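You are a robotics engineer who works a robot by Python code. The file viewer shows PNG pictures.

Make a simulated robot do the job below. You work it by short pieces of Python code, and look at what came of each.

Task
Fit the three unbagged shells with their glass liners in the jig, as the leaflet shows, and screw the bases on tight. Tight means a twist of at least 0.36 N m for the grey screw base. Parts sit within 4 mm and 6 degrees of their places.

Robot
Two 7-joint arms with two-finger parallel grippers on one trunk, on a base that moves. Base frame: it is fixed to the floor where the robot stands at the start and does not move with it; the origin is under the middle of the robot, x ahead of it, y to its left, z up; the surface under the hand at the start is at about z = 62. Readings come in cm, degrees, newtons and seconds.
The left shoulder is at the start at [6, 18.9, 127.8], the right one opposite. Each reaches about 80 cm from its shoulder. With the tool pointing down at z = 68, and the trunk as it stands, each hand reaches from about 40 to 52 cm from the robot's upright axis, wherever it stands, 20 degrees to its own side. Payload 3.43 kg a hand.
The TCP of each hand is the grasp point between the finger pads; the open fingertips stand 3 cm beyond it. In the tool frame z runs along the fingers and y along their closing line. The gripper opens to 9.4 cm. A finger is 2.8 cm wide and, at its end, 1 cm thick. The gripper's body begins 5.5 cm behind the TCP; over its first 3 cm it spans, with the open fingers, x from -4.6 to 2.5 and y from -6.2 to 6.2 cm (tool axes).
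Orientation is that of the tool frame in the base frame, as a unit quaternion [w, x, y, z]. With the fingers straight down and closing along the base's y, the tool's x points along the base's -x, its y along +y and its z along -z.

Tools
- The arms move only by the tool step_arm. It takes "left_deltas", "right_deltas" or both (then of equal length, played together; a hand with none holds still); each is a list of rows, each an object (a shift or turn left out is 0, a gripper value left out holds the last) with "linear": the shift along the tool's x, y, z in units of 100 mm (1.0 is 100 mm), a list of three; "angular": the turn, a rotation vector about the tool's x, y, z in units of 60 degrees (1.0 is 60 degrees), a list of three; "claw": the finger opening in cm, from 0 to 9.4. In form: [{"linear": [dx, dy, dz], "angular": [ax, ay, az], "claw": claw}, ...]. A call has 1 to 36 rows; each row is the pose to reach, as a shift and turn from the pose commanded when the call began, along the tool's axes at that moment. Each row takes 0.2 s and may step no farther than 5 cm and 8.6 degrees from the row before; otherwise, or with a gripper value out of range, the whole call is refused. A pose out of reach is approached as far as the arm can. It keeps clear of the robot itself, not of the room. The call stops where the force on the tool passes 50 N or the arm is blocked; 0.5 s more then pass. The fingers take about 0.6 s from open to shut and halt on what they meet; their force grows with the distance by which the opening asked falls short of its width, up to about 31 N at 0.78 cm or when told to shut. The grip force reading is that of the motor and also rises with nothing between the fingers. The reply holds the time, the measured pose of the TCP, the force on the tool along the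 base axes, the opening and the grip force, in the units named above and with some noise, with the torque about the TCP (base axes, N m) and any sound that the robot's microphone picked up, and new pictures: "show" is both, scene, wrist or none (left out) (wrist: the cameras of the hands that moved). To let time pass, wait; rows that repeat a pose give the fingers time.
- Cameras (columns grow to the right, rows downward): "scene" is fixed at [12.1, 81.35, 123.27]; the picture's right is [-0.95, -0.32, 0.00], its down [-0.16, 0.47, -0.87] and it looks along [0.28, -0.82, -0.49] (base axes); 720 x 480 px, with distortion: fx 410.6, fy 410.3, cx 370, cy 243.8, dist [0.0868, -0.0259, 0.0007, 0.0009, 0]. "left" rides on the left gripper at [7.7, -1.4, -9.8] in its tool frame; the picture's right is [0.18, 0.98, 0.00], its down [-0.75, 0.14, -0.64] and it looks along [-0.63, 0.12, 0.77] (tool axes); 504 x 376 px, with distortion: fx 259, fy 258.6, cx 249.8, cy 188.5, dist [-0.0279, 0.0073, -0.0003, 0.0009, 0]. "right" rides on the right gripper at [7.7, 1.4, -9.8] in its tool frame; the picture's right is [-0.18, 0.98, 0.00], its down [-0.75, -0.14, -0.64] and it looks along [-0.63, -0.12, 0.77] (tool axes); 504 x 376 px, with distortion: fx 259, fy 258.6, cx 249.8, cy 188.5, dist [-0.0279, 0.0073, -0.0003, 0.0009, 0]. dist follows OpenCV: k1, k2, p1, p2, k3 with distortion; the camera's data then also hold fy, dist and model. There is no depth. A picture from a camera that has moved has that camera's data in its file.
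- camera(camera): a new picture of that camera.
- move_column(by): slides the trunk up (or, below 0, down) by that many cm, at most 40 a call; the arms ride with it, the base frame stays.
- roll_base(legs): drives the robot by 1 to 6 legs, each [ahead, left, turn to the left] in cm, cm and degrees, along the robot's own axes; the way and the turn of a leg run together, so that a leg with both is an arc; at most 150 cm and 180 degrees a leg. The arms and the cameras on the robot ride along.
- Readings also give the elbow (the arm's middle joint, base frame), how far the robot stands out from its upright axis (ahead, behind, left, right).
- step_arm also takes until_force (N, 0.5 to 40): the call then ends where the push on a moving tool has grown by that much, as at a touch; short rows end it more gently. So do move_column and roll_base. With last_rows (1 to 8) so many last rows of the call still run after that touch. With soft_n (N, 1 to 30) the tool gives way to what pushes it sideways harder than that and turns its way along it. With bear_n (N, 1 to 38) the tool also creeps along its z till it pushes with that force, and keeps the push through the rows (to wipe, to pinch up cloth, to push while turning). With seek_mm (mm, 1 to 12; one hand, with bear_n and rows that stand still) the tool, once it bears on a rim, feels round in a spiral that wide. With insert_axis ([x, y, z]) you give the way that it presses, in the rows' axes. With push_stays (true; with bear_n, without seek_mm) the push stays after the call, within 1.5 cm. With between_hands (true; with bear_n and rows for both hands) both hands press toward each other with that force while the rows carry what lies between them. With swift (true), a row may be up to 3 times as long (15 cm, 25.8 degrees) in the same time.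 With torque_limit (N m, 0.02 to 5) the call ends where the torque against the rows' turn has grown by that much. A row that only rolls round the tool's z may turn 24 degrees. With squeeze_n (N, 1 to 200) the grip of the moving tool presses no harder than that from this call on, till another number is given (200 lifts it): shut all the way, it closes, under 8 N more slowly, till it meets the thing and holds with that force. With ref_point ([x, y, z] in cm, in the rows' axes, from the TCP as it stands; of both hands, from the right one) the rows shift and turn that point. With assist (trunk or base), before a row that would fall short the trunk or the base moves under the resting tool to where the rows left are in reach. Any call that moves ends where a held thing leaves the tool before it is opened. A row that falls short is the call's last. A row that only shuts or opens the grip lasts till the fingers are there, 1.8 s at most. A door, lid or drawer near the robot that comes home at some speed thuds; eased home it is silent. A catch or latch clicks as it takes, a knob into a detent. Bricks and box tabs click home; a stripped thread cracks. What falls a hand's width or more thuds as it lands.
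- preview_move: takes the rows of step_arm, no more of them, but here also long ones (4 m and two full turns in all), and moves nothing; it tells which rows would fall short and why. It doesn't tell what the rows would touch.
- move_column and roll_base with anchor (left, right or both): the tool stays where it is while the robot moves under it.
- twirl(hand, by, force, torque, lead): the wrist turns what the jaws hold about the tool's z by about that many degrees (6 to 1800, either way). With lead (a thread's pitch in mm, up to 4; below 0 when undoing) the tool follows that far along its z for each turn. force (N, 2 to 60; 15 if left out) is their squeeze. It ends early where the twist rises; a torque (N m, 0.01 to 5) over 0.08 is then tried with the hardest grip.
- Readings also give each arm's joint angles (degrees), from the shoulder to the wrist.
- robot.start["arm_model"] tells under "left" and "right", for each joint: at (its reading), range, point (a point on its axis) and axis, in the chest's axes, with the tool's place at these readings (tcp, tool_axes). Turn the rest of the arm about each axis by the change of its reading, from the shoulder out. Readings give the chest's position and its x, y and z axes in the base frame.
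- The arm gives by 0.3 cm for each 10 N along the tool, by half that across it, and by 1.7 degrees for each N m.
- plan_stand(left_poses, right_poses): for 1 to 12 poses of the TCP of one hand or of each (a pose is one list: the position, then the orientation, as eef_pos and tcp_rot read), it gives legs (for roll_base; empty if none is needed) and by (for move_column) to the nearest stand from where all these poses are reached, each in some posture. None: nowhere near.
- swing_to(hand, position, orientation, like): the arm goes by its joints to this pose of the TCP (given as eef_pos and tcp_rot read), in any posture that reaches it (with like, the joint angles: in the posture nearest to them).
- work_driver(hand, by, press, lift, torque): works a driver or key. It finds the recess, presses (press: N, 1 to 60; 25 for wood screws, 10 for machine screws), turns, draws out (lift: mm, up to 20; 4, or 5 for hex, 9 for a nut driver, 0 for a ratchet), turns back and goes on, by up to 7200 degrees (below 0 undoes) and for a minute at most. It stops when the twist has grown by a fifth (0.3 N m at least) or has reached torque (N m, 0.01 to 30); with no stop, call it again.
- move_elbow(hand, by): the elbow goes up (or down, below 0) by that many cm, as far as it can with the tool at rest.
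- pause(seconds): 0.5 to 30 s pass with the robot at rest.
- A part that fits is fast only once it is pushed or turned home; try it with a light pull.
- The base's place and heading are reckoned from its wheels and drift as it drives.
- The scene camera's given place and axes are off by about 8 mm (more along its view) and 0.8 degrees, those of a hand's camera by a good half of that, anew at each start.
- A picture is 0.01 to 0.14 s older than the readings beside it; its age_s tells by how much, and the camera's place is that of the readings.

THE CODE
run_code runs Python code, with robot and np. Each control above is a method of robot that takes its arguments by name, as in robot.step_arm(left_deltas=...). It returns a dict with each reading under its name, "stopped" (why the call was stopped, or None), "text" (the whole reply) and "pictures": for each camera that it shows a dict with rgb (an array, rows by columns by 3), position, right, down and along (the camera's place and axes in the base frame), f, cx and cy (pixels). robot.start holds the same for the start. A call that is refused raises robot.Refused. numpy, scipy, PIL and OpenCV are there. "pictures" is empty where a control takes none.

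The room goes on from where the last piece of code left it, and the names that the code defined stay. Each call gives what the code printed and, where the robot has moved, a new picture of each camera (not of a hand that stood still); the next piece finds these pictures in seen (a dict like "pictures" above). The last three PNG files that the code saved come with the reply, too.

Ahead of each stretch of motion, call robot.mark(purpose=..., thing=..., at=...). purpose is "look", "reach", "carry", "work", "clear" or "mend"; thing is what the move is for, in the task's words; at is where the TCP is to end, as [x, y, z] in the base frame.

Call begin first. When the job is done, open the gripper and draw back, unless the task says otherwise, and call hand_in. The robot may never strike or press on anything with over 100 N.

Request:
begin()

```text
The code runs in /workdir/runs/start0.
clock: 0.0
left_eef_pos: [34.76, -4.26, 107.95]
left_tcp_rot: [-0.001, 0.0, 1.0, 0.001]
left_wrist_force: [-0.5, 0.4, -0.6]
left_torque: [-0.01, 0.0, -0.03]
left_width: 9.41
left_grasp_force: 0.0
left_joint angles: [-38.6, 28.8, 14.7, 108.9, 0.0, 27.6, 38.6]
left_elbow: [22.58, 5.75, 150.82]
right_eef_pos: [34.29, -42.83, 106.46]
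right_tcp_rot: [-0.001, 0.0, 1.0, 0.001]
right_wrist_force: [-0.8, -0.1, 0.9]
right_torque: [-0.01, 0.02, 0.02]
right_width: 9.39
right_grasp_force: 0.0
right_joint angles: [40.4, 25.8, 24.6, 102.1, 0.0, 27.4, -40.4]
right_elbow: [22.15, -32.43, 149.58]
trunk travel left (down, up): [-85.0, 14.0]
robot x, y, heading: [-0.3, -0.48, 0.0]
stands out: [40.3, 23.0, 27.9, 49.2]
chest position: [0.12, -0.14, 127.71]
chest axes: [[1.0, 0.0, -0.0013], [0.0, 1.0, 0.0014], [0.0013, -0.0014, 1.0]]
at 0 s; pictures: scene, right, left
```

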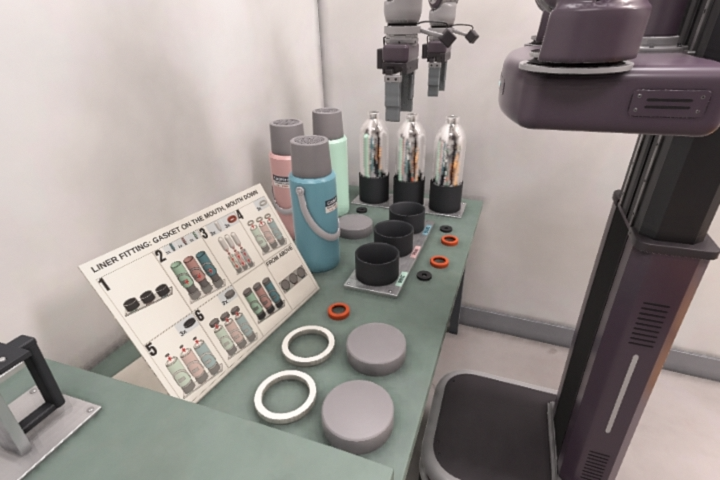

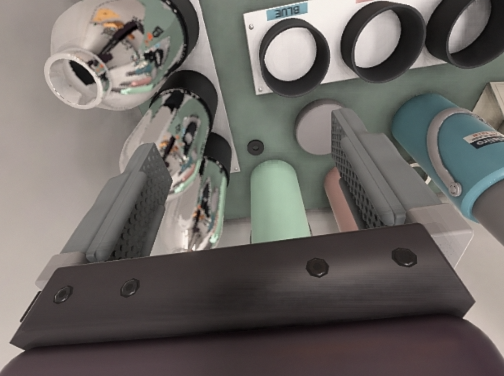

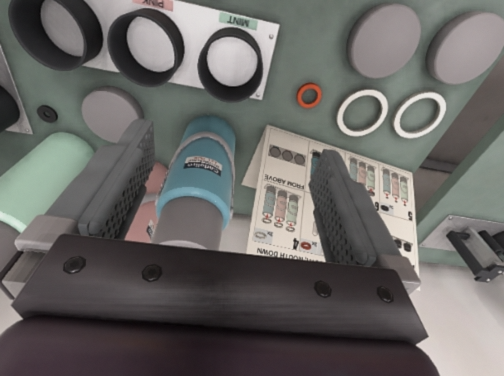

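```python
from PIL import Image
import cv2, os
print(robot.start.keys())
P=robot.start['pictures']
for k,v in P.items():
    print(k,{a:(b if a!='rgb' else b.shape) for a,b in v.items()})
print(robot.start['arm_model'])
def crop(rgb,box,s,name):
    im=Image.fromarray(rgb).crop(box); im=im.resize((int(im.width*s),int(im.height*s)),Image.LANCZOS); im.save(name)
crop(P['scene']['rgb'],(70,175,330,410),5,'a.png')
crop(P['scene']['rgb'],(240,90,500,330),4.5,'b.png')
crop(P['left']['rgb'],(230,100,430,280),5,'c.png')
print(os.listdir('.'))
```

```text
dict_keys(['stopped', 'text', 'clock', 'left_eef_pos', 'left_tcp_rot', 'left_wrist_force', 'left_torque', 'left_width', 'left_grasp_force', 'left_joint angles', 'left_elbow', 'right_eef_pos', 'right_tcp_rot', 'right_wrist_force', 'right_torque', 'right_width', 'right_grasp_force', 'right_joint angles', 'right_elbow', 'trunk travel left (down, up)', 'robot x, y, heading', 'stands out', 'chest position', 'chest axes', 'pictures', 'arm_model'])
scene {'position': array([ 12.1 ,  81.35, 123.27]), 'right': array([-0.9465, -0.3228,  0.    ]), 'down': array([-0.1587,  0.4652, -0.8709]), 'along': array([ 0.2812, -0.8243, -0.4915]), 'f': 410.6, 'cx': 370.0, 'cy': 243.8, 'fy': 410.3, 'dist': array([ 0.0868, -0.0259,  0.0007,  0.0009,  0.    ]), 'model': 'radial', 'age_s': 0.087, 'rgb': (480, 720, 3)}
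right {'position': array([ 26.53, -41.51, 116.29]), 'right': array([1.846e-01, 9.828e-01, 5.000e-04]), 'down': array([ 0.7544, -0.142 ,  0.6408]), 'along': array([ 0.6299, -0.1179, -0.7676]), 'f': 259.0, 'cx': 249.8, 'cy': 188.5, 'fy': 258.6, 'dist': array([-0.0279,  0.0073, -0.0003,  0.0009,  0.    ]), 'model': 'radial', 'age_s': 0.045, 'rgb': (376, 504, 3)}
left {'position': array([ 27.13,  -5.57, 117.75]), 'right': array([-1.832e-01,  9.831e-01,  2.000e-04]), 'down': array([0.7543, 0.1404, 0.6414]), 'along': array([ 0.6305,  0.1176, -0.7672]), 'f': 259.0, 'cx': 249.8, 'cy': 188.5, 'fy': 258.6, 'dist': array([-0.0279,  0.0073, -0.0003,  0.0009,  0.    ]), 'model': 'radial', 'age_s': 0.043, 'rgb': (376, 504, 3)}
{'left': {'at': [-38.63, 28.76, 14.66, 108.94, 0.02, 27.61, 38.61], 'range': [[-129.0, 129.0], [-18.0, 155.0], [-26.0, 95.0], [2.0, 147.0], [-164.0, 164.0], [-115.0, 55.0], [-172.0, 172.0]], 'point': [[5.85, 19.05, -9.98], [5.84, 19.07, 0.02], [11.79, 14.32, 13.95], [22.27, 5.95, 23.12], [27.81, 1.51, 17.08], [34.5, -3.84, 0.8], [34.51, -3.85, -6.2]], 'axis': [[-0.0013, 0.0014, 1.0], [0.6243, 0.7812, -0.0003], [0.6243, 0.7812, -0.0003], [0.6243, 0.7812, -0.0003], [-0.3635, 0.2909, 0.885], [0.6241, 0.7813, -0.0005], [-0.0015, 0.0018, 1.0]], 'slides': [False, False, False, False, False, False, False], 'tcp': [34.53, -3.87, -19.7], 'tool_axes': [[-1.0, 0.0, -0.0015], [0.0, 1.0, -0.0018], [0.0015, -0.0018, -1.0]]}, 'right': {'at': [40.4, 25.83, 24.59, 102.12, -0.03, 27.43, -40.38], 'range': [[-129.0, 129.0], [-18.0, 155.0], [-26.0, 95.0], [2.0, 147.0], [-164.0, 164.0], [-115.0, 55.0], [-172.0, 172.0]], 'point': [[5.85, -18.71, -9.92], [5.84, -18.7, 0.08], [11.09, -23.16, 14.38], [22.08, -32.51, 21.85], [27.47, -37.1, 15.78], [33.95, -42.62, -0.53], [33.96, -42.64, -7.53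]], 'axis': [[0.0013, -0.0014, -1.0], [0.6481, 0.7615, -0.0003], [0.6481, 0.7615, -0.0003], [0.6481, 0.7615, -0.0003], [0.3523, -0.3001, -0.8865], [0.6478, 0.7618, -0.0005], [0.0014, -0.0019, -1.0]], 'slides': [False, False, False, False, False, False, False], 'tcp': [33.98, -42.66, -21.03], 'tool_axes': [[-1.0, -0.0001, -0.0014], [-0.0001, 1.0, -0.0019], [0.0014, -0.0019, -1.0]]}}
['now.json', '.link', '.new', 'a.png', '.mark', 'c.png', '.shown', 'printed.txt', 'pics', 'b.png']
at 0 s; pictures: a.png, b.png, c.png
```

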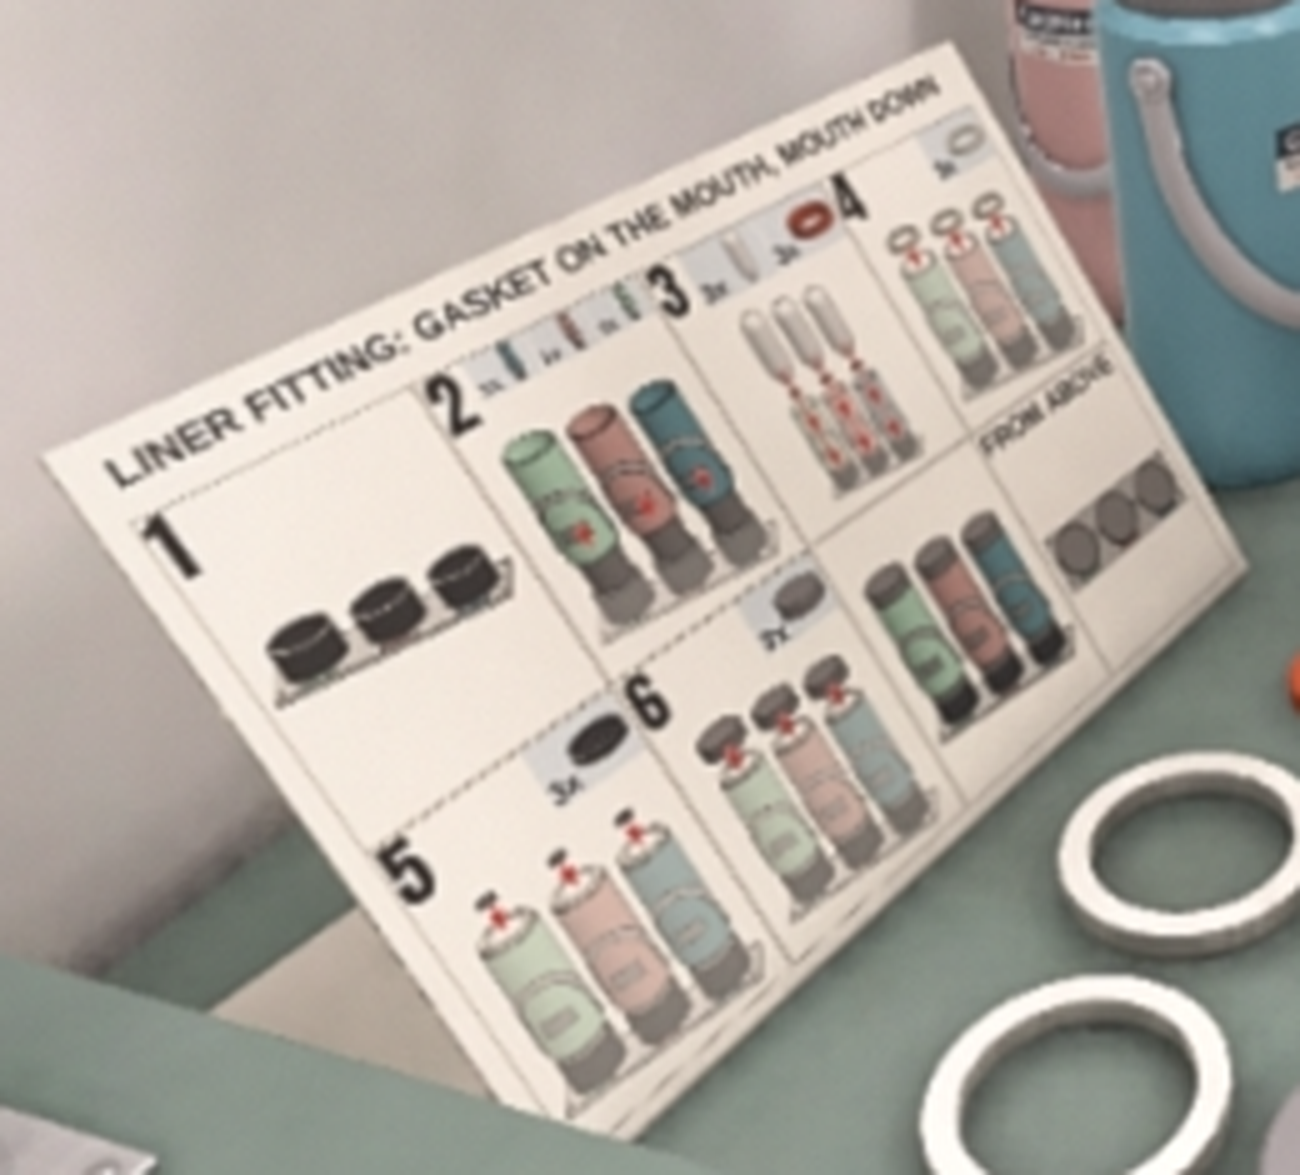

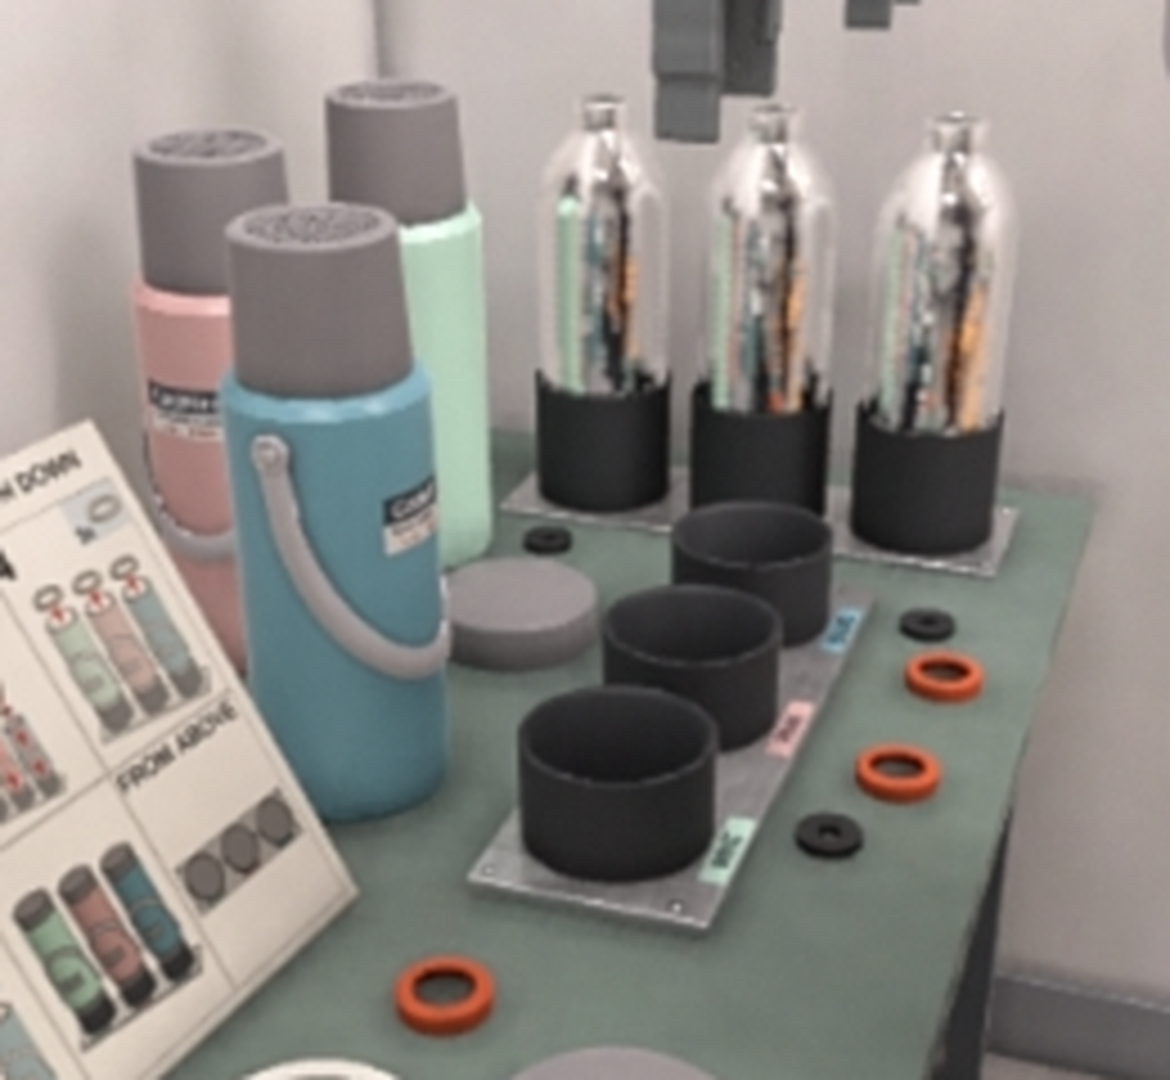

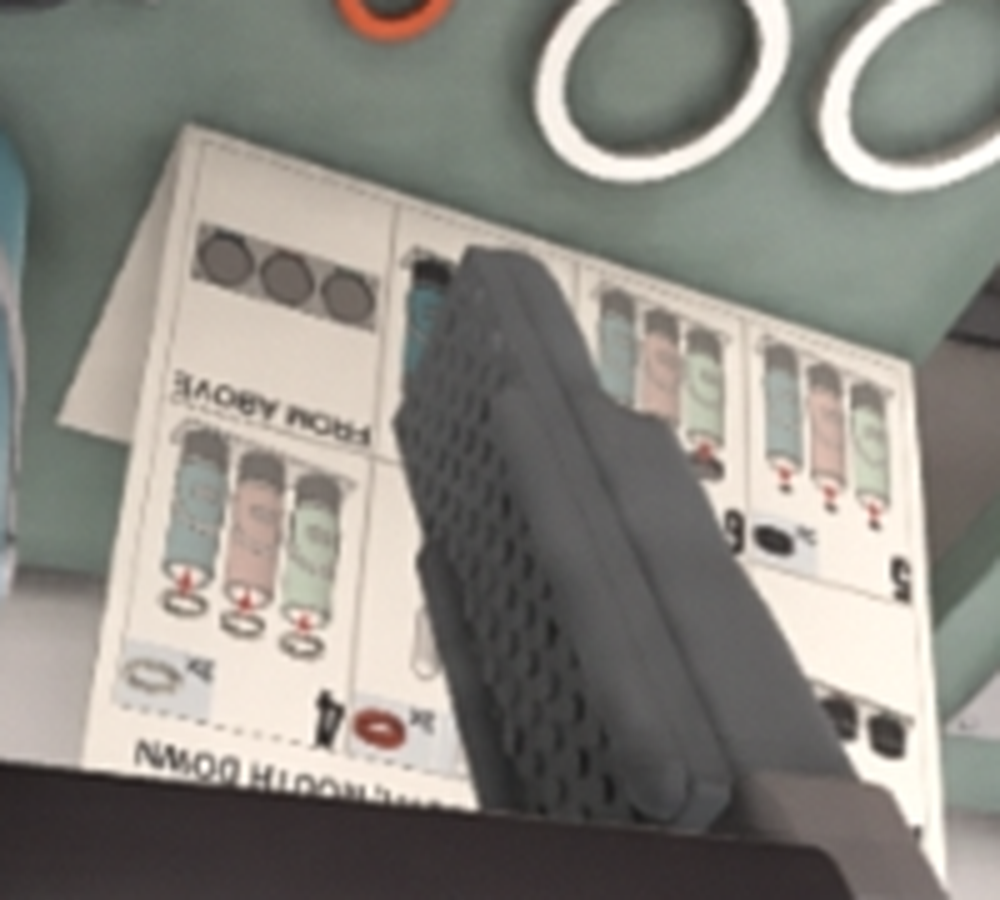

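```python
def grab(cam,n=6):
    acc=[];
    for i in range(n):
        r=robot.camera(camera=cam); p=r['pictures'][cam]; acc.append(p['rgb'].astype(np.float32))
    p=dict(p); p['rgb']=np.clip(np.mean(acc,0)+.5,0,255).astype(np.uint8); return p
S0=grab('scene',10); L0=grab('left',8); R0=grab('right',8)
crop(S0['rgb'],(0,0,720,480),2.2,'a.png')
crop(L0['rgb'],(0,0,504,376),3,'b.png')
crop(R0['rgb'],(0,0,504,376),3,'c.png')
```

```text
at 0 s; pictures: a.png, b.png, c.png
```

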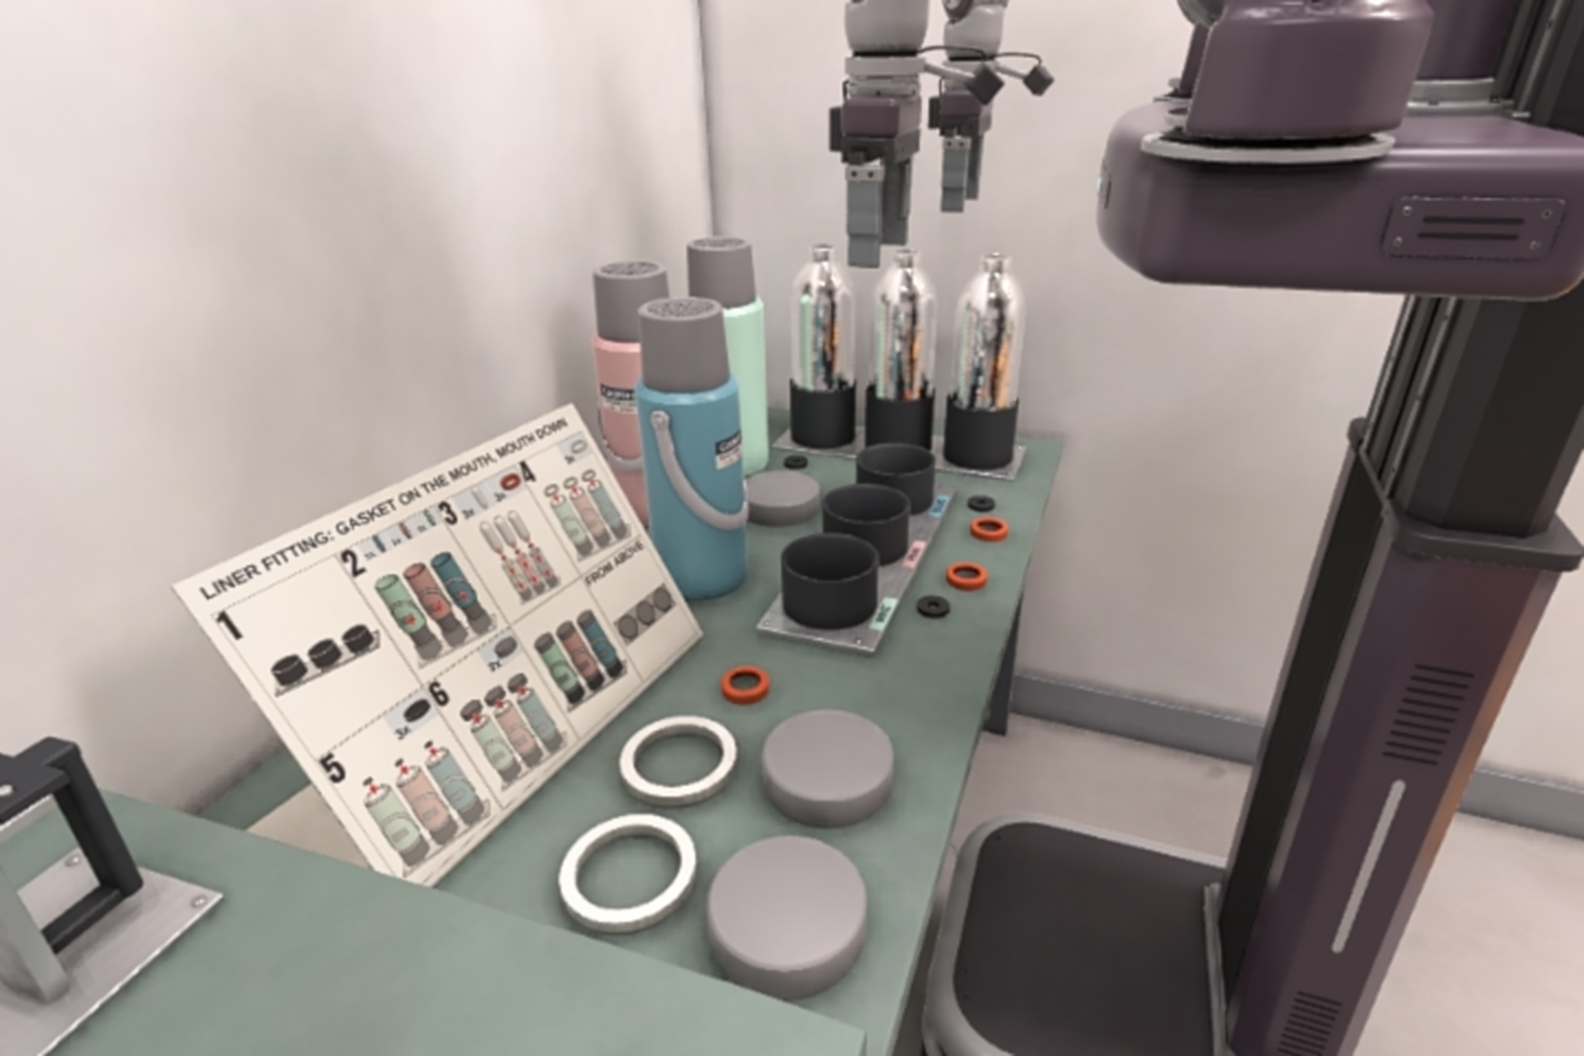

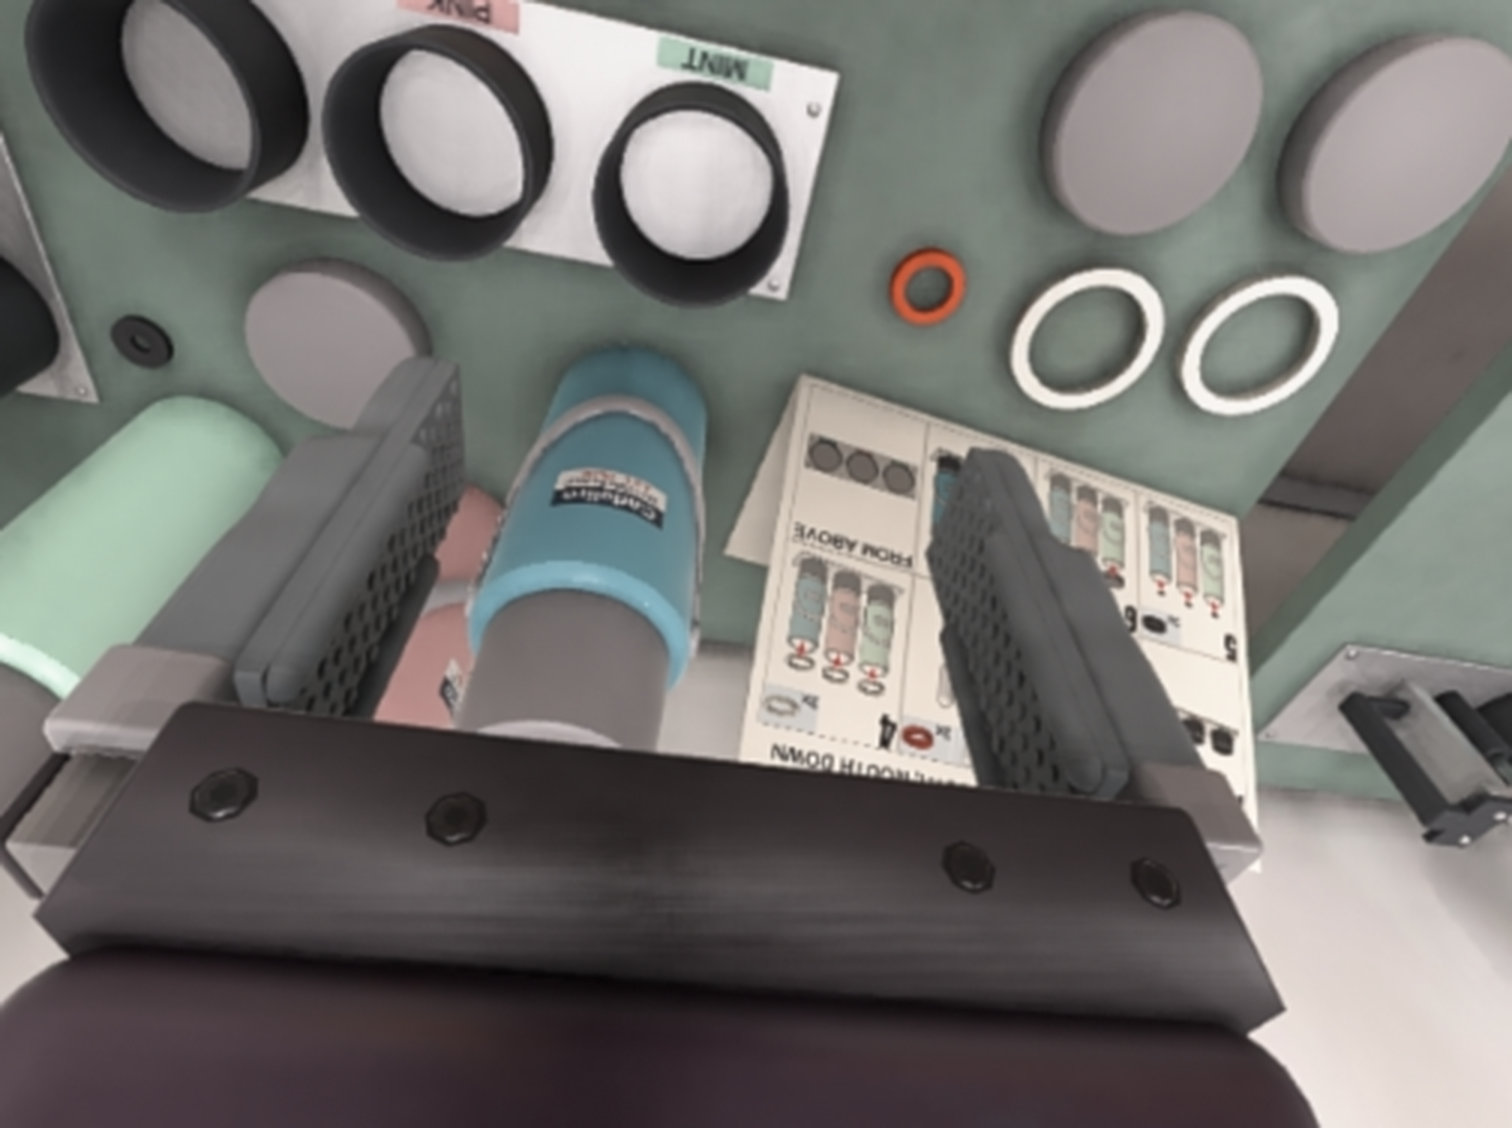

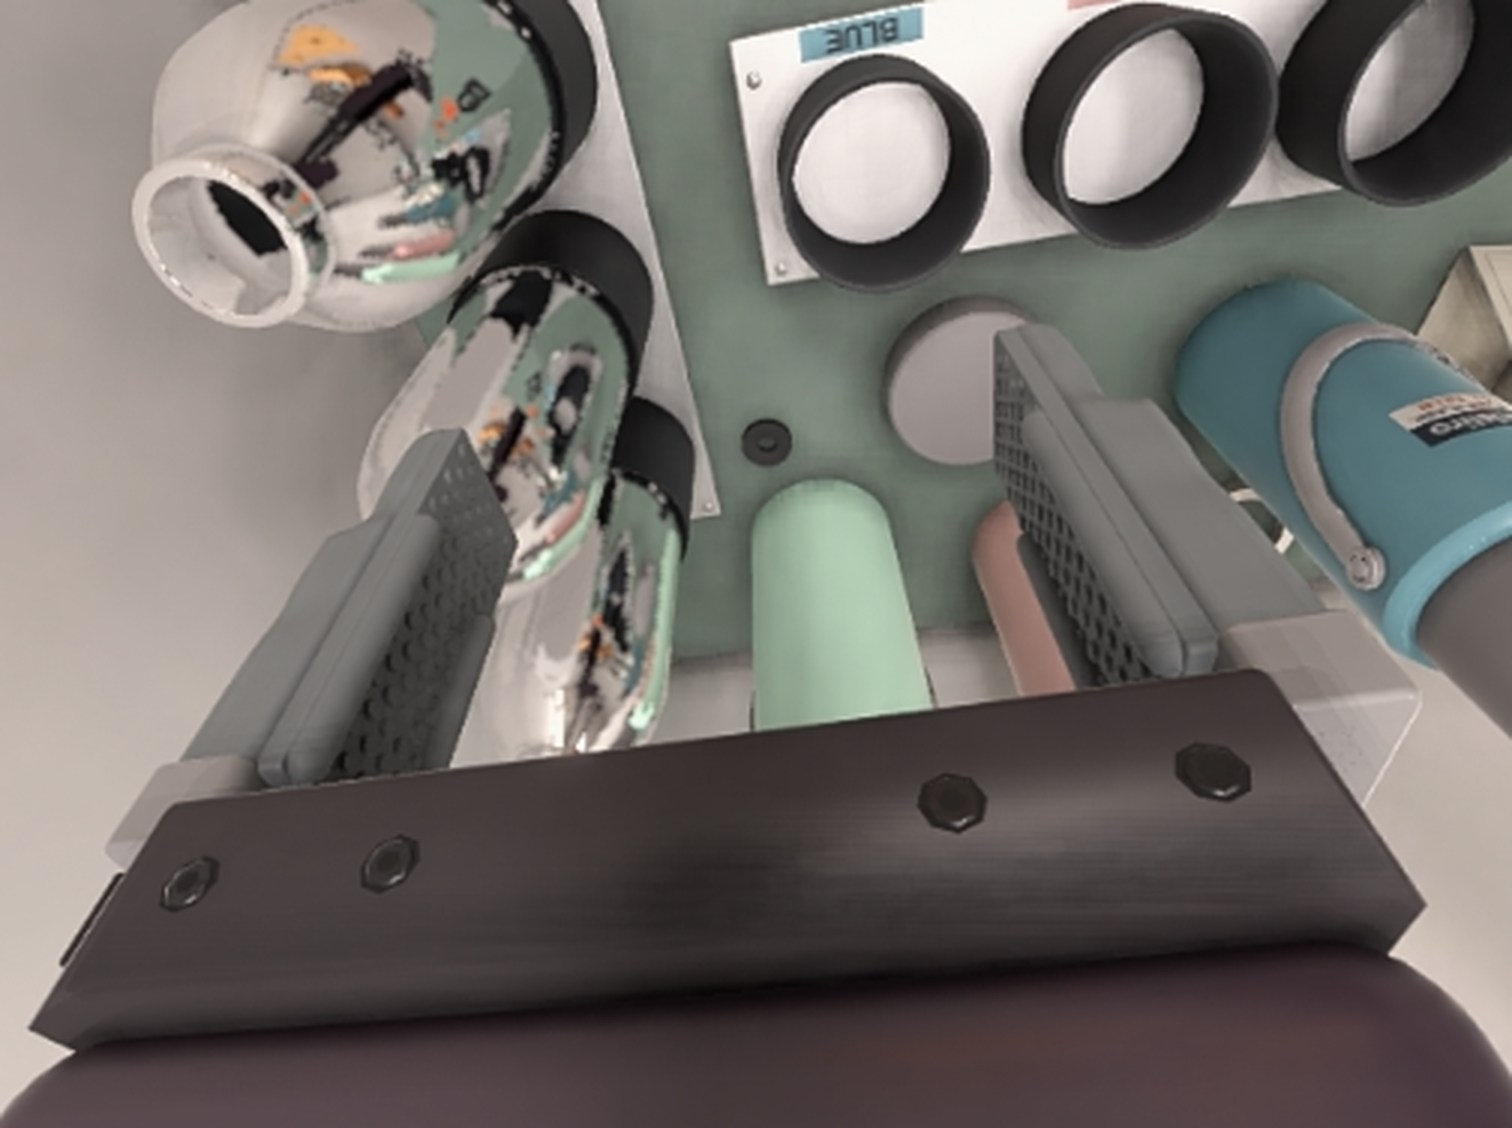

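```python
from scipy.spatial.transform import Rotation as Rot, Slerp
from scipy.optimize import least_squares
from PIL import ImageDraw
def KD(p): return np.array([[p['f'],0,p['cx']],[0,p['fy'],p['cy']],[0,0,1.]]),np.array(p['dist'],float)
def Rc(p):
    R=np.array([p['right'],p['down'],p['along']],float); U,_,V=np.linalg.svd(R); return U@V
def proj(p,X):
    X=np.atleast_2d(np.array(X,float)); K,D=KD(p); c=(X-p['position'])@Rc(p).T
    x=c[:,0]/c[:,2]; y=c[:,1]/c[:,2]; r2=x*x+y*y
    k=1+D[0]*r2+D[1]*r2**2+D[4]*r2**3
    xd=x*k+2*D[2]*x*y+D[3]*(r2+2*x*x); yd=y*k+D[2]*(r2+2*y*y)+2*D[3]*x*y
    return np.c_[K[0,0]*xd+K[0,2],K[1,1]*yd+K[1,2]]
def ray(p,uv):
    K,D=KD(p); uv=np.array(uv,float).reshape(-1,1,2)
    n=cv2.undistortPointsIter(uv,K,D,None,None,(3,30,1e-9)).reshape(-1,2)
    d=np.c_[n,np.ones(len(n))]@Rc(p); d/=np.linalg.norm(d,axis=1)[:,None]
    return d
def onz(p,uv,z):
    d=ray(p,uv); t=(z-p['position'][2])/d[:,2]; X=p['position']+d*t[:,None]
    return X[0] if len(X)==1 else X
def tri(obs):
    A=np.zeros((3,3));b=np.zeros(3)
    for p,uv in obs:
        d=ray(p,uv)[0]; M=np.eye(3)-np.outer(d,d); A+=M;b+=M@p['position']
    X=np.linalg.solve(A,b)
    return X,[np.round(proj(p,X)[0]-uv,1) for p,uv in obs]
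def px(U,V,s,o=(0,0)): return np.array([U/s-.5+o[0],V/s-.5+o[1]])
np.set_printoptions(precision=2,suppress=True,linewidth=160)
pts={
'pad_far':[(S0,px(795,461,2.2)),(L0,px(142,341,3)),(R0,px(766,442,3))],
'gask_L':[(S0,px(745,681,2.2)),(L0,px(929,287,3))],
'jigc_fl':[(S0,px(757,628,2.2)),(L0,px(787,299,3))],
'jigc_nl':[(S0,px(875,649,2.2)),(L0,px(839,73,3))],
'jigc_nr':[(S0,px(954,489,2.2)),(R0,px(730,42,3))],
'rackc':[(S0,px(773,444,2.2)),(L0,px(97,402,3)),(R0,px(720,515,3))],
'ring1':[(S0,px(678,755,2.2)),(L0,px(1088,339,3))],
'ring2':[(S0,px(628,868,2.2)),(L0,px(1260,346,3))],
'base1':[(S0,px(828,755,2.2)),(L0,px(1157,122,3))],
'base3':[(S0,px(780,489,2.2)),(L0,px(330,348,3)),(R0,px(965,388,3))],
'linermouth':[(S0,px(995,257,2.2)),(R0,px(222,245,3))],
'cupM':[(S0,px(830,557,2.2)),(L0,px(692,207,3))],
'cupP':[(S0,px(866,505,2.2)),(L0,px(428,148,3)),(R0,px(1163,137,3))],
'cupB':[(S0,px(896,461,2.2)),(R0,px(882,182,3))],
}
for k,o in pts.items(): print(k,*tri(o))
```

```text
pad_far [ 59.24 -46.62  61.23] [array([ 0.1, -0.9]), array([ 2.9, -1.7]), array([-1. ,  1.4])]
gask_L [44.42 10.7  62.02] [array([-1. , -0.4]), array([ 0.1, -1.3])]
jigc_fl [47.14  0.85 61.81] [array([-1.3, -0.6]), array([ 0.1, -1.8])]
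jigc_nl [32.7   0.95 62.19] [array([-1.2, -0.2]), array([ 0.1, -1.9])]
jigc_nr [ 31.83 -43.65  61.39] [array([1.1, 0.2]), array([0.6, 2.3])]
rackc [ 65.33 -51.79  61.42] [array([-0.5, -1.2]), array([ 2.7, -1.7]), array([-1. ,  0.4])]
ring1 [45.87 23.57 62.43] [array([-0.9, -0.4]), array([ 0.1, -0.9])]
ring2 [43.89 36.7  62.38] [array([-1.1, -0.5]), array([ 0.2, -1. ])]
base1 [31.58 20.64 64.01] [array([-0.2, -0. ]), array([ 0.1, -0.3])]
base3 [ 55.9  -31.1   63.83] [array([ 0.2, -0.9]), array([ 2.5, -1.6]), array([-1.2,  1.7])]
linermouth [ 31.09 -58.07  92.97] [array([1.3, 0.2]), array([3.1, 4.8])]
cupM [40.44 -6.66 68.49] [array([-0.7, -0.2]), array([ 0. , -1.2])]
cupP [ 39.79 -21.26  68.73] [array([ 0.7, -1.2]), array([ 3.9, -1.1]), array([-2.8,  2.9])]
cupB [ 39.43 -36.17  68.18] [array([0.9, 0.3]), array([0.4, 1.9])]
at 0 s; pictures: none, as the robot has not moved
```

```python
S0=grab('scene',16)
def undist_warp(p,quad,W,H,name):
    # quad: 4 px corners (tl,tr,br,bl)
    K,D=KD(p); n=cv2.undistortPoints(np.array(quad,float).reshape(-1,1,2),K,D).reshape(-1,2)
    Hm=cv2.getPerspectiveTransform(np.float32([[0,0],[W,0],[W,H],[0,H]]),np.float32(n))
    g=np.stack(np.meshgrid(np.arange(W),np.arange(H)),-1).reshape(-1,1,2).astype(np.float32)
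    m=cv2.perspectiveTransform(g,Hm).reshape(-1,2)
    uv,_=cv2.projectPoints(np.c_[m,np.ones(len(m))].astype(float),np.zeros(3),np.zeros(3),K,D)
    uv=uv.reshape(H,W,2).astype(np.float32)
    img=p['rgb'].astype(np.float32); img=np.clip(img+1.0*(img-cv2.GaussianBlur(img,(0,0),1.0)),0,255)
    out=cv2.remap(img,uv[...,0],uv[...,1],cv2.INTER_LANCZOS4); Image.fromarray(np.clip(out,0,255).astype(np.uint8)).save(name)
undist_warp(S0,[px(174,586,2.2),px(572,403,2.2),px(704,635,2.2),px(405,905,2.2)],1700,1150,'a.png')
crop(S0['rgb'],(255,95,375,285),7,'b.png')
crop(S0['rgb'],(345,100,475,225),9,'c.png')
```

```text
at 0 s; pictures: a.png, b.png, c.png
```

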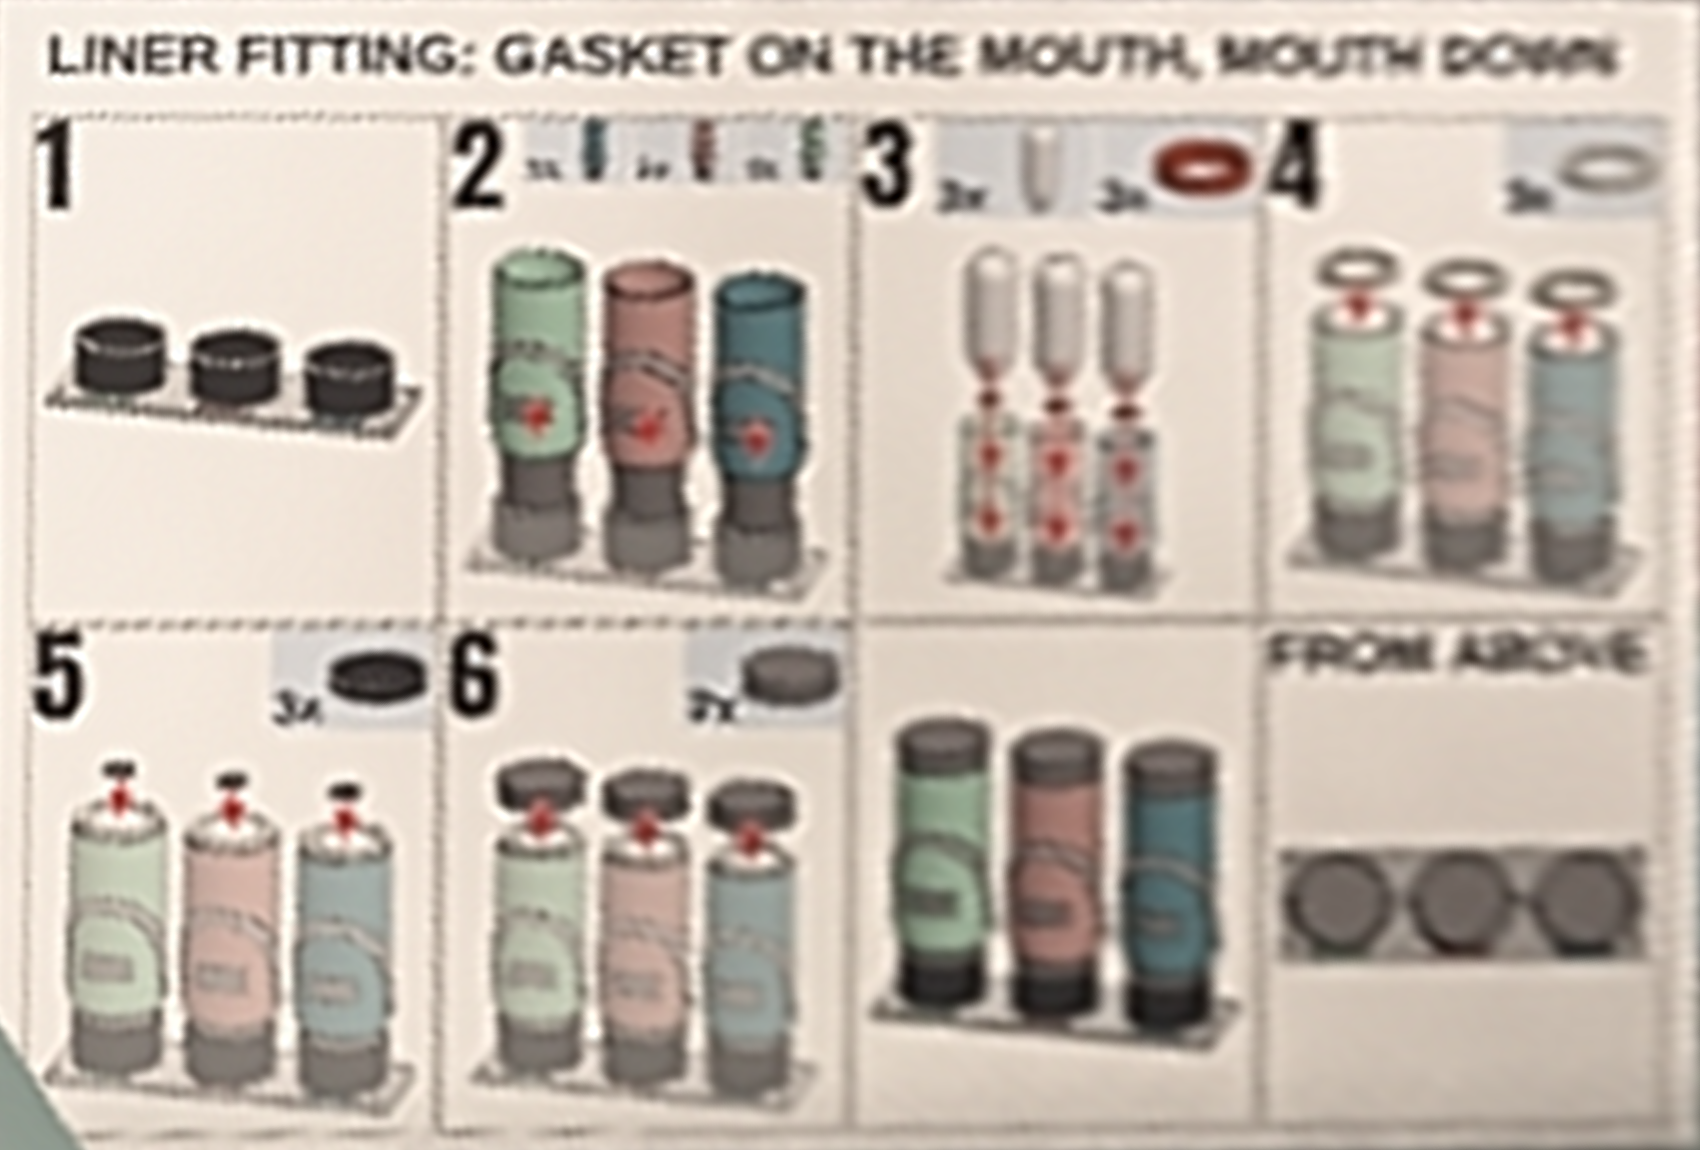

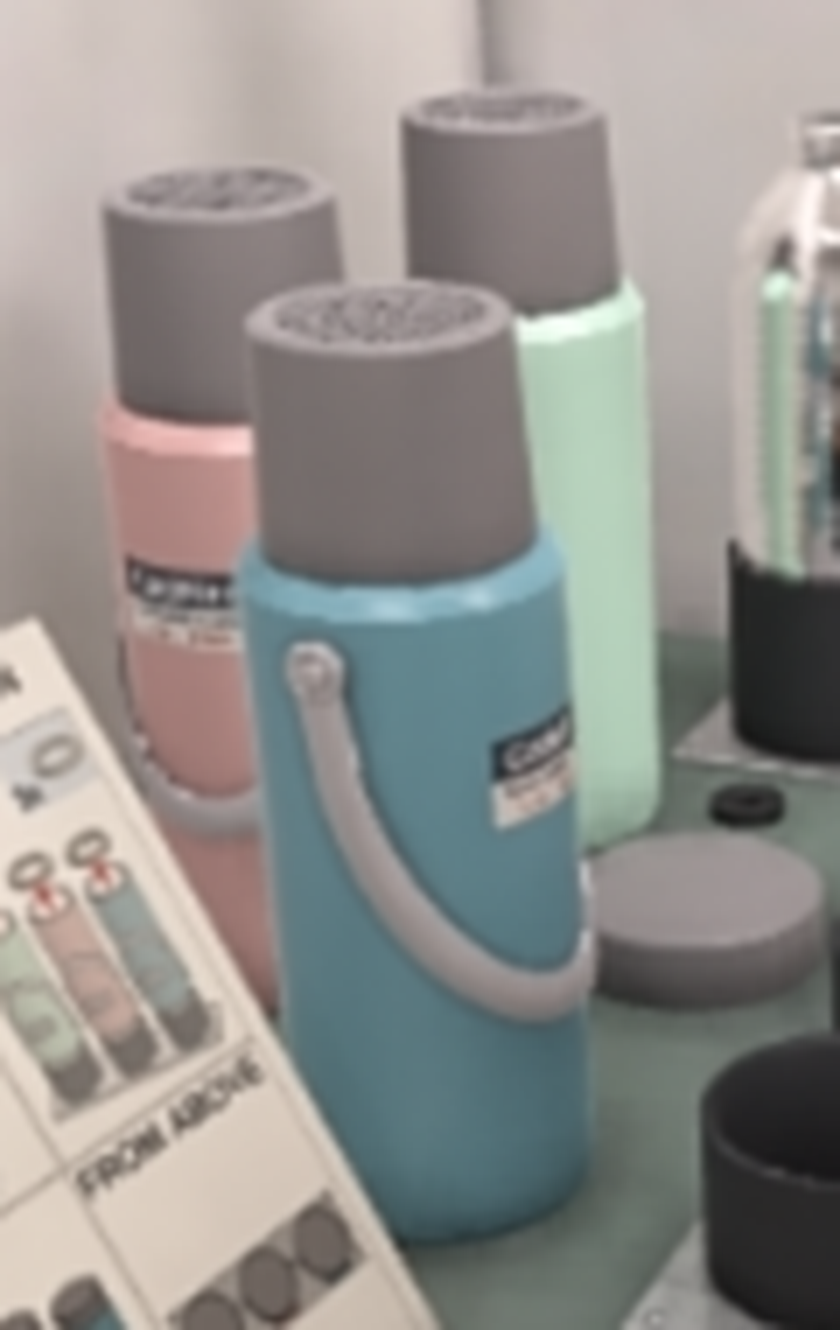

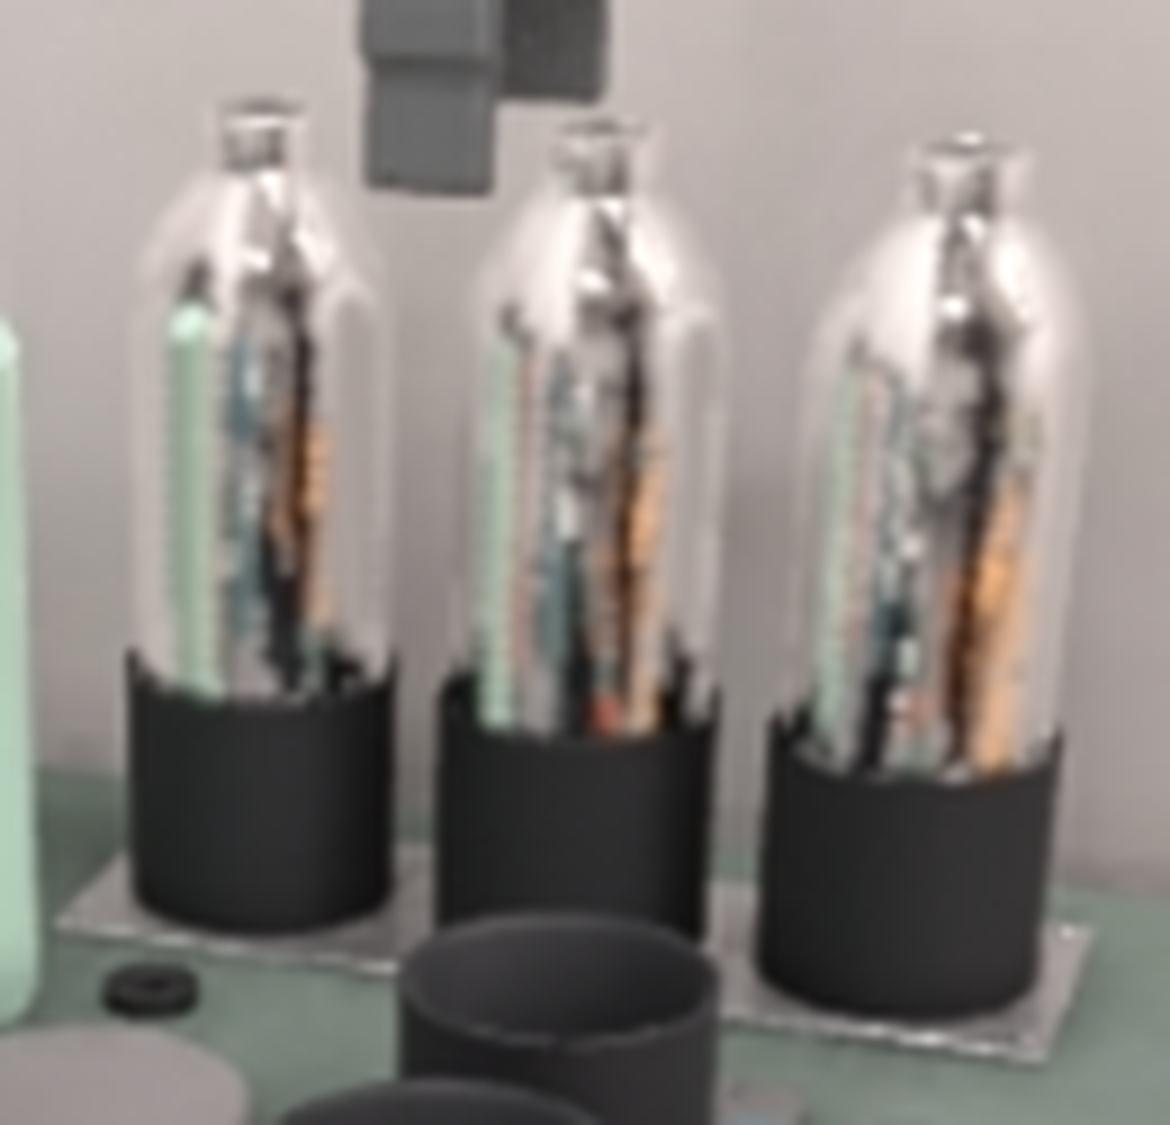

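```python
def horiz_w(p,uv1,uv2,cxy):
    # radius of vertical cylinder from two silhouette rays, with axis near cxy
    out=[]
    d=ray(p,[uv1,uv2]); a=np.arctan2(d[:,1],d[:,0]); D=np.linalg.norm(np.array(cxy)-p['position'][:2])
    return 2*D*np.sin(abs(a[0]-a[1])/2), np.degrees(a.mean())
def zat(p,uv,cxy,off=0):
    d=ray(p,uv)[0]; D=np.linalg.norm(np.array(cxy)-p['position'][:2])+off
    return p['position'][2]+d[2]/np.hypot(d[0],d[1])*D
ob=(255,95)
print('blue bottom',onz(S0,px(440,1245,7,ob),61.8), 'L',onz(L0,px(630,343,3),61.8),'R',onz(R0,px(1215,315,3),61.8))
# bearing intersections
def bear(p,uv1,uv2):
    d=ray(p,[uv1,uv2]); a=np.arctan2(d[:,1],d[:,0]); return p['position'][:2],a.mean(),abs(a[0]-a[1])/2
def inter(bs):
    A=np.zeros((2,2));b=np.zeros(2)
    for o,a,h in bs:
        d=np.array([np.cos(a),np.sin(a)]);M=np.eye(2)-np.outer(d,d);A+=M;b+=M@o
    X=np.linalg.solve(A,b); return X,[round(2*np.linalg.norm(X-o)*np.sin(h),2) for o,a,h in bs]
cb=inter([bear(S0,px(243,610,7,ob),px(569,600,7,ob)),bear(L0,px(472,610,3),px(697,610,3))]);print('blue',cb)
cm=inter([bear(S0,px(402,120,7,ob),px(606,120,7,ob)),bear(R0,px(752,650,3),px(918,650,3))]);print('mint',cm)
c=cb[0]
print('blue cap top',horiz_w(S0,px(246,325,7,ob),px(516,320,7,ob),c),zat(S0,px(380,318,7,ob),c))
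print('blue cap low',horiz_w(S0,px(258,540,7,ob),px(540,530,7,ob),c),zat(S0,px(400,540,7,ob),c))
print('blue low',horiz_w(S0,px(280,1030,7,ob),px(594,1130,7,ob),c))
oc=(345,100)
print('liner near',horiz_w(S0,px(795,480,9,oc),px(1085,480,9,oc),[31,-58]),'neck',horiz_w(S0,px(910,180,9,oc),px(1025,180,9,oc),[31,-58]),'cup',horiz_w(S0,px(768,760,9,oc),px(1062,760,9,oc),[31,-58]))
print('z mouth',zat(S0,px(968,155,9,oc),[31,-58]),'neck base',zat(S0,px(968,210,9,oc),[31,-58]),'shoulder',zat(S0,px(945,400,9,oc),[31,-58]),'cup top',zat(S0,px(915,725,9,oc),[31,-58]))
print('base1',horiz_w(S0,px(762,765,2.2),px(894,765,2.2),[31.58,20.64]))
print('ring1',horiz_w(S0,px(619,762,2.2),px(737,752,2.2),[45.87,23.57]),horiz_w(S0,px(634,762,2.2),px(722,752,2.2),[45.87,23.57]))
print('cupM',horiz_w(S0,px(781,557,2.2),px(879,557,2.2),[40.44,-6.66]))
print('gask',horiz_w(S0,px(721,683,2.2),px(770,683,2.2),[44.42,10.7]))
print('pad',horiz_w(S0,px(917,606,2.2),px(950,606,2.2),onz(S0,px(933,605,2.2),62.2)[:2]))
for n,uv in dict(pad1=(933,604),pad2=(981,502),g2=(967,573),g3=(989,526)).items(): print(n,onz(S0,px(*uv,2.2),62.3))
for uv in [(1062,441),(1020,600),(900,1000),(865,1035),(100,790),(200,812),(290,745),(772,408)]: print(uv,onz(S0,px(*uv,2.2),61.8))
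```

```text
blue bottom [55.67 -2.24 61.8 ] L [ 53.   -10.07  61.8 ] R [ 54.05 -12.45  61.8 ]
blue (array([58.53, -9.  ]), [np.float64(11.86), np.float64(12.06)])
mint (array([ 69.3, -43.2]), [np.float64(9.27), np.float64(12.26)])
blue cap top (np.float64(9.311783314021612), np.float64(-62.72394239977628)) 95.74993829376248
blue cap low (np.float64(10.129378223669038), np.float64(-62.75775433732166)) 87.68667733259994
blue low (np.float64(12.193345601316118), np.float64(-62.74638975407936))
liner near (np.float64(10.709734778660406), np.float64(-82.17398291959978)) neck (np.float64(4.073799233014103), np.float64(-82.13876636769902)) cup (np.float64(11.303811812017631), np.float64(-82.22589310085365))
z mouth 92.91017105726256 neck base 90.98124259842172 shoulder 84.0447133022322 cup top 71.25288150775576
base1 (np.float64(12.31965255663329), np.float64(-72.23660471296135))
ring1 (np.float64(11.102122746037056), np.float64(-59.904639767030794)) (np.float64(8.314323216326041), np.float64(-59.86864531153327))
cupM (np.float64(11.627487358109514), np.float64(-72.25848272168193))
gask (np.float64(5.249962462894242), np.float64(-65.62932019663201))
pad (np.float64(3.9387375005167597), np.float64(-80.07458672480722))
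pad1 [28.15 -9.97 62.3 ]
pad2 [ 27.32 -38.83  62.3 ]
g2 [ 25.58 -18.41  62.3 ]
g3 [ 25.   -31.86  62.3 ]
(1062, 441) [ 18.46 -66.7   61.8 ]
(1020, 600) [ 18.42 -15.07  61.8 ]
(900, 1000) [19.7  40.24 61.8 ]
(865, 1035) [21.38 43.49 61.8 ]
(100, 790) [93.28 42.75 61.8 ]
(200, 812) [82.62 42.16 61.8 ]
(290, 745) [82.1  33.18 61.8 ]
(772, 408) [ 70.58 -65.37  61.8 ]
at 0 s; pictures: none, as the robot has not moved
```

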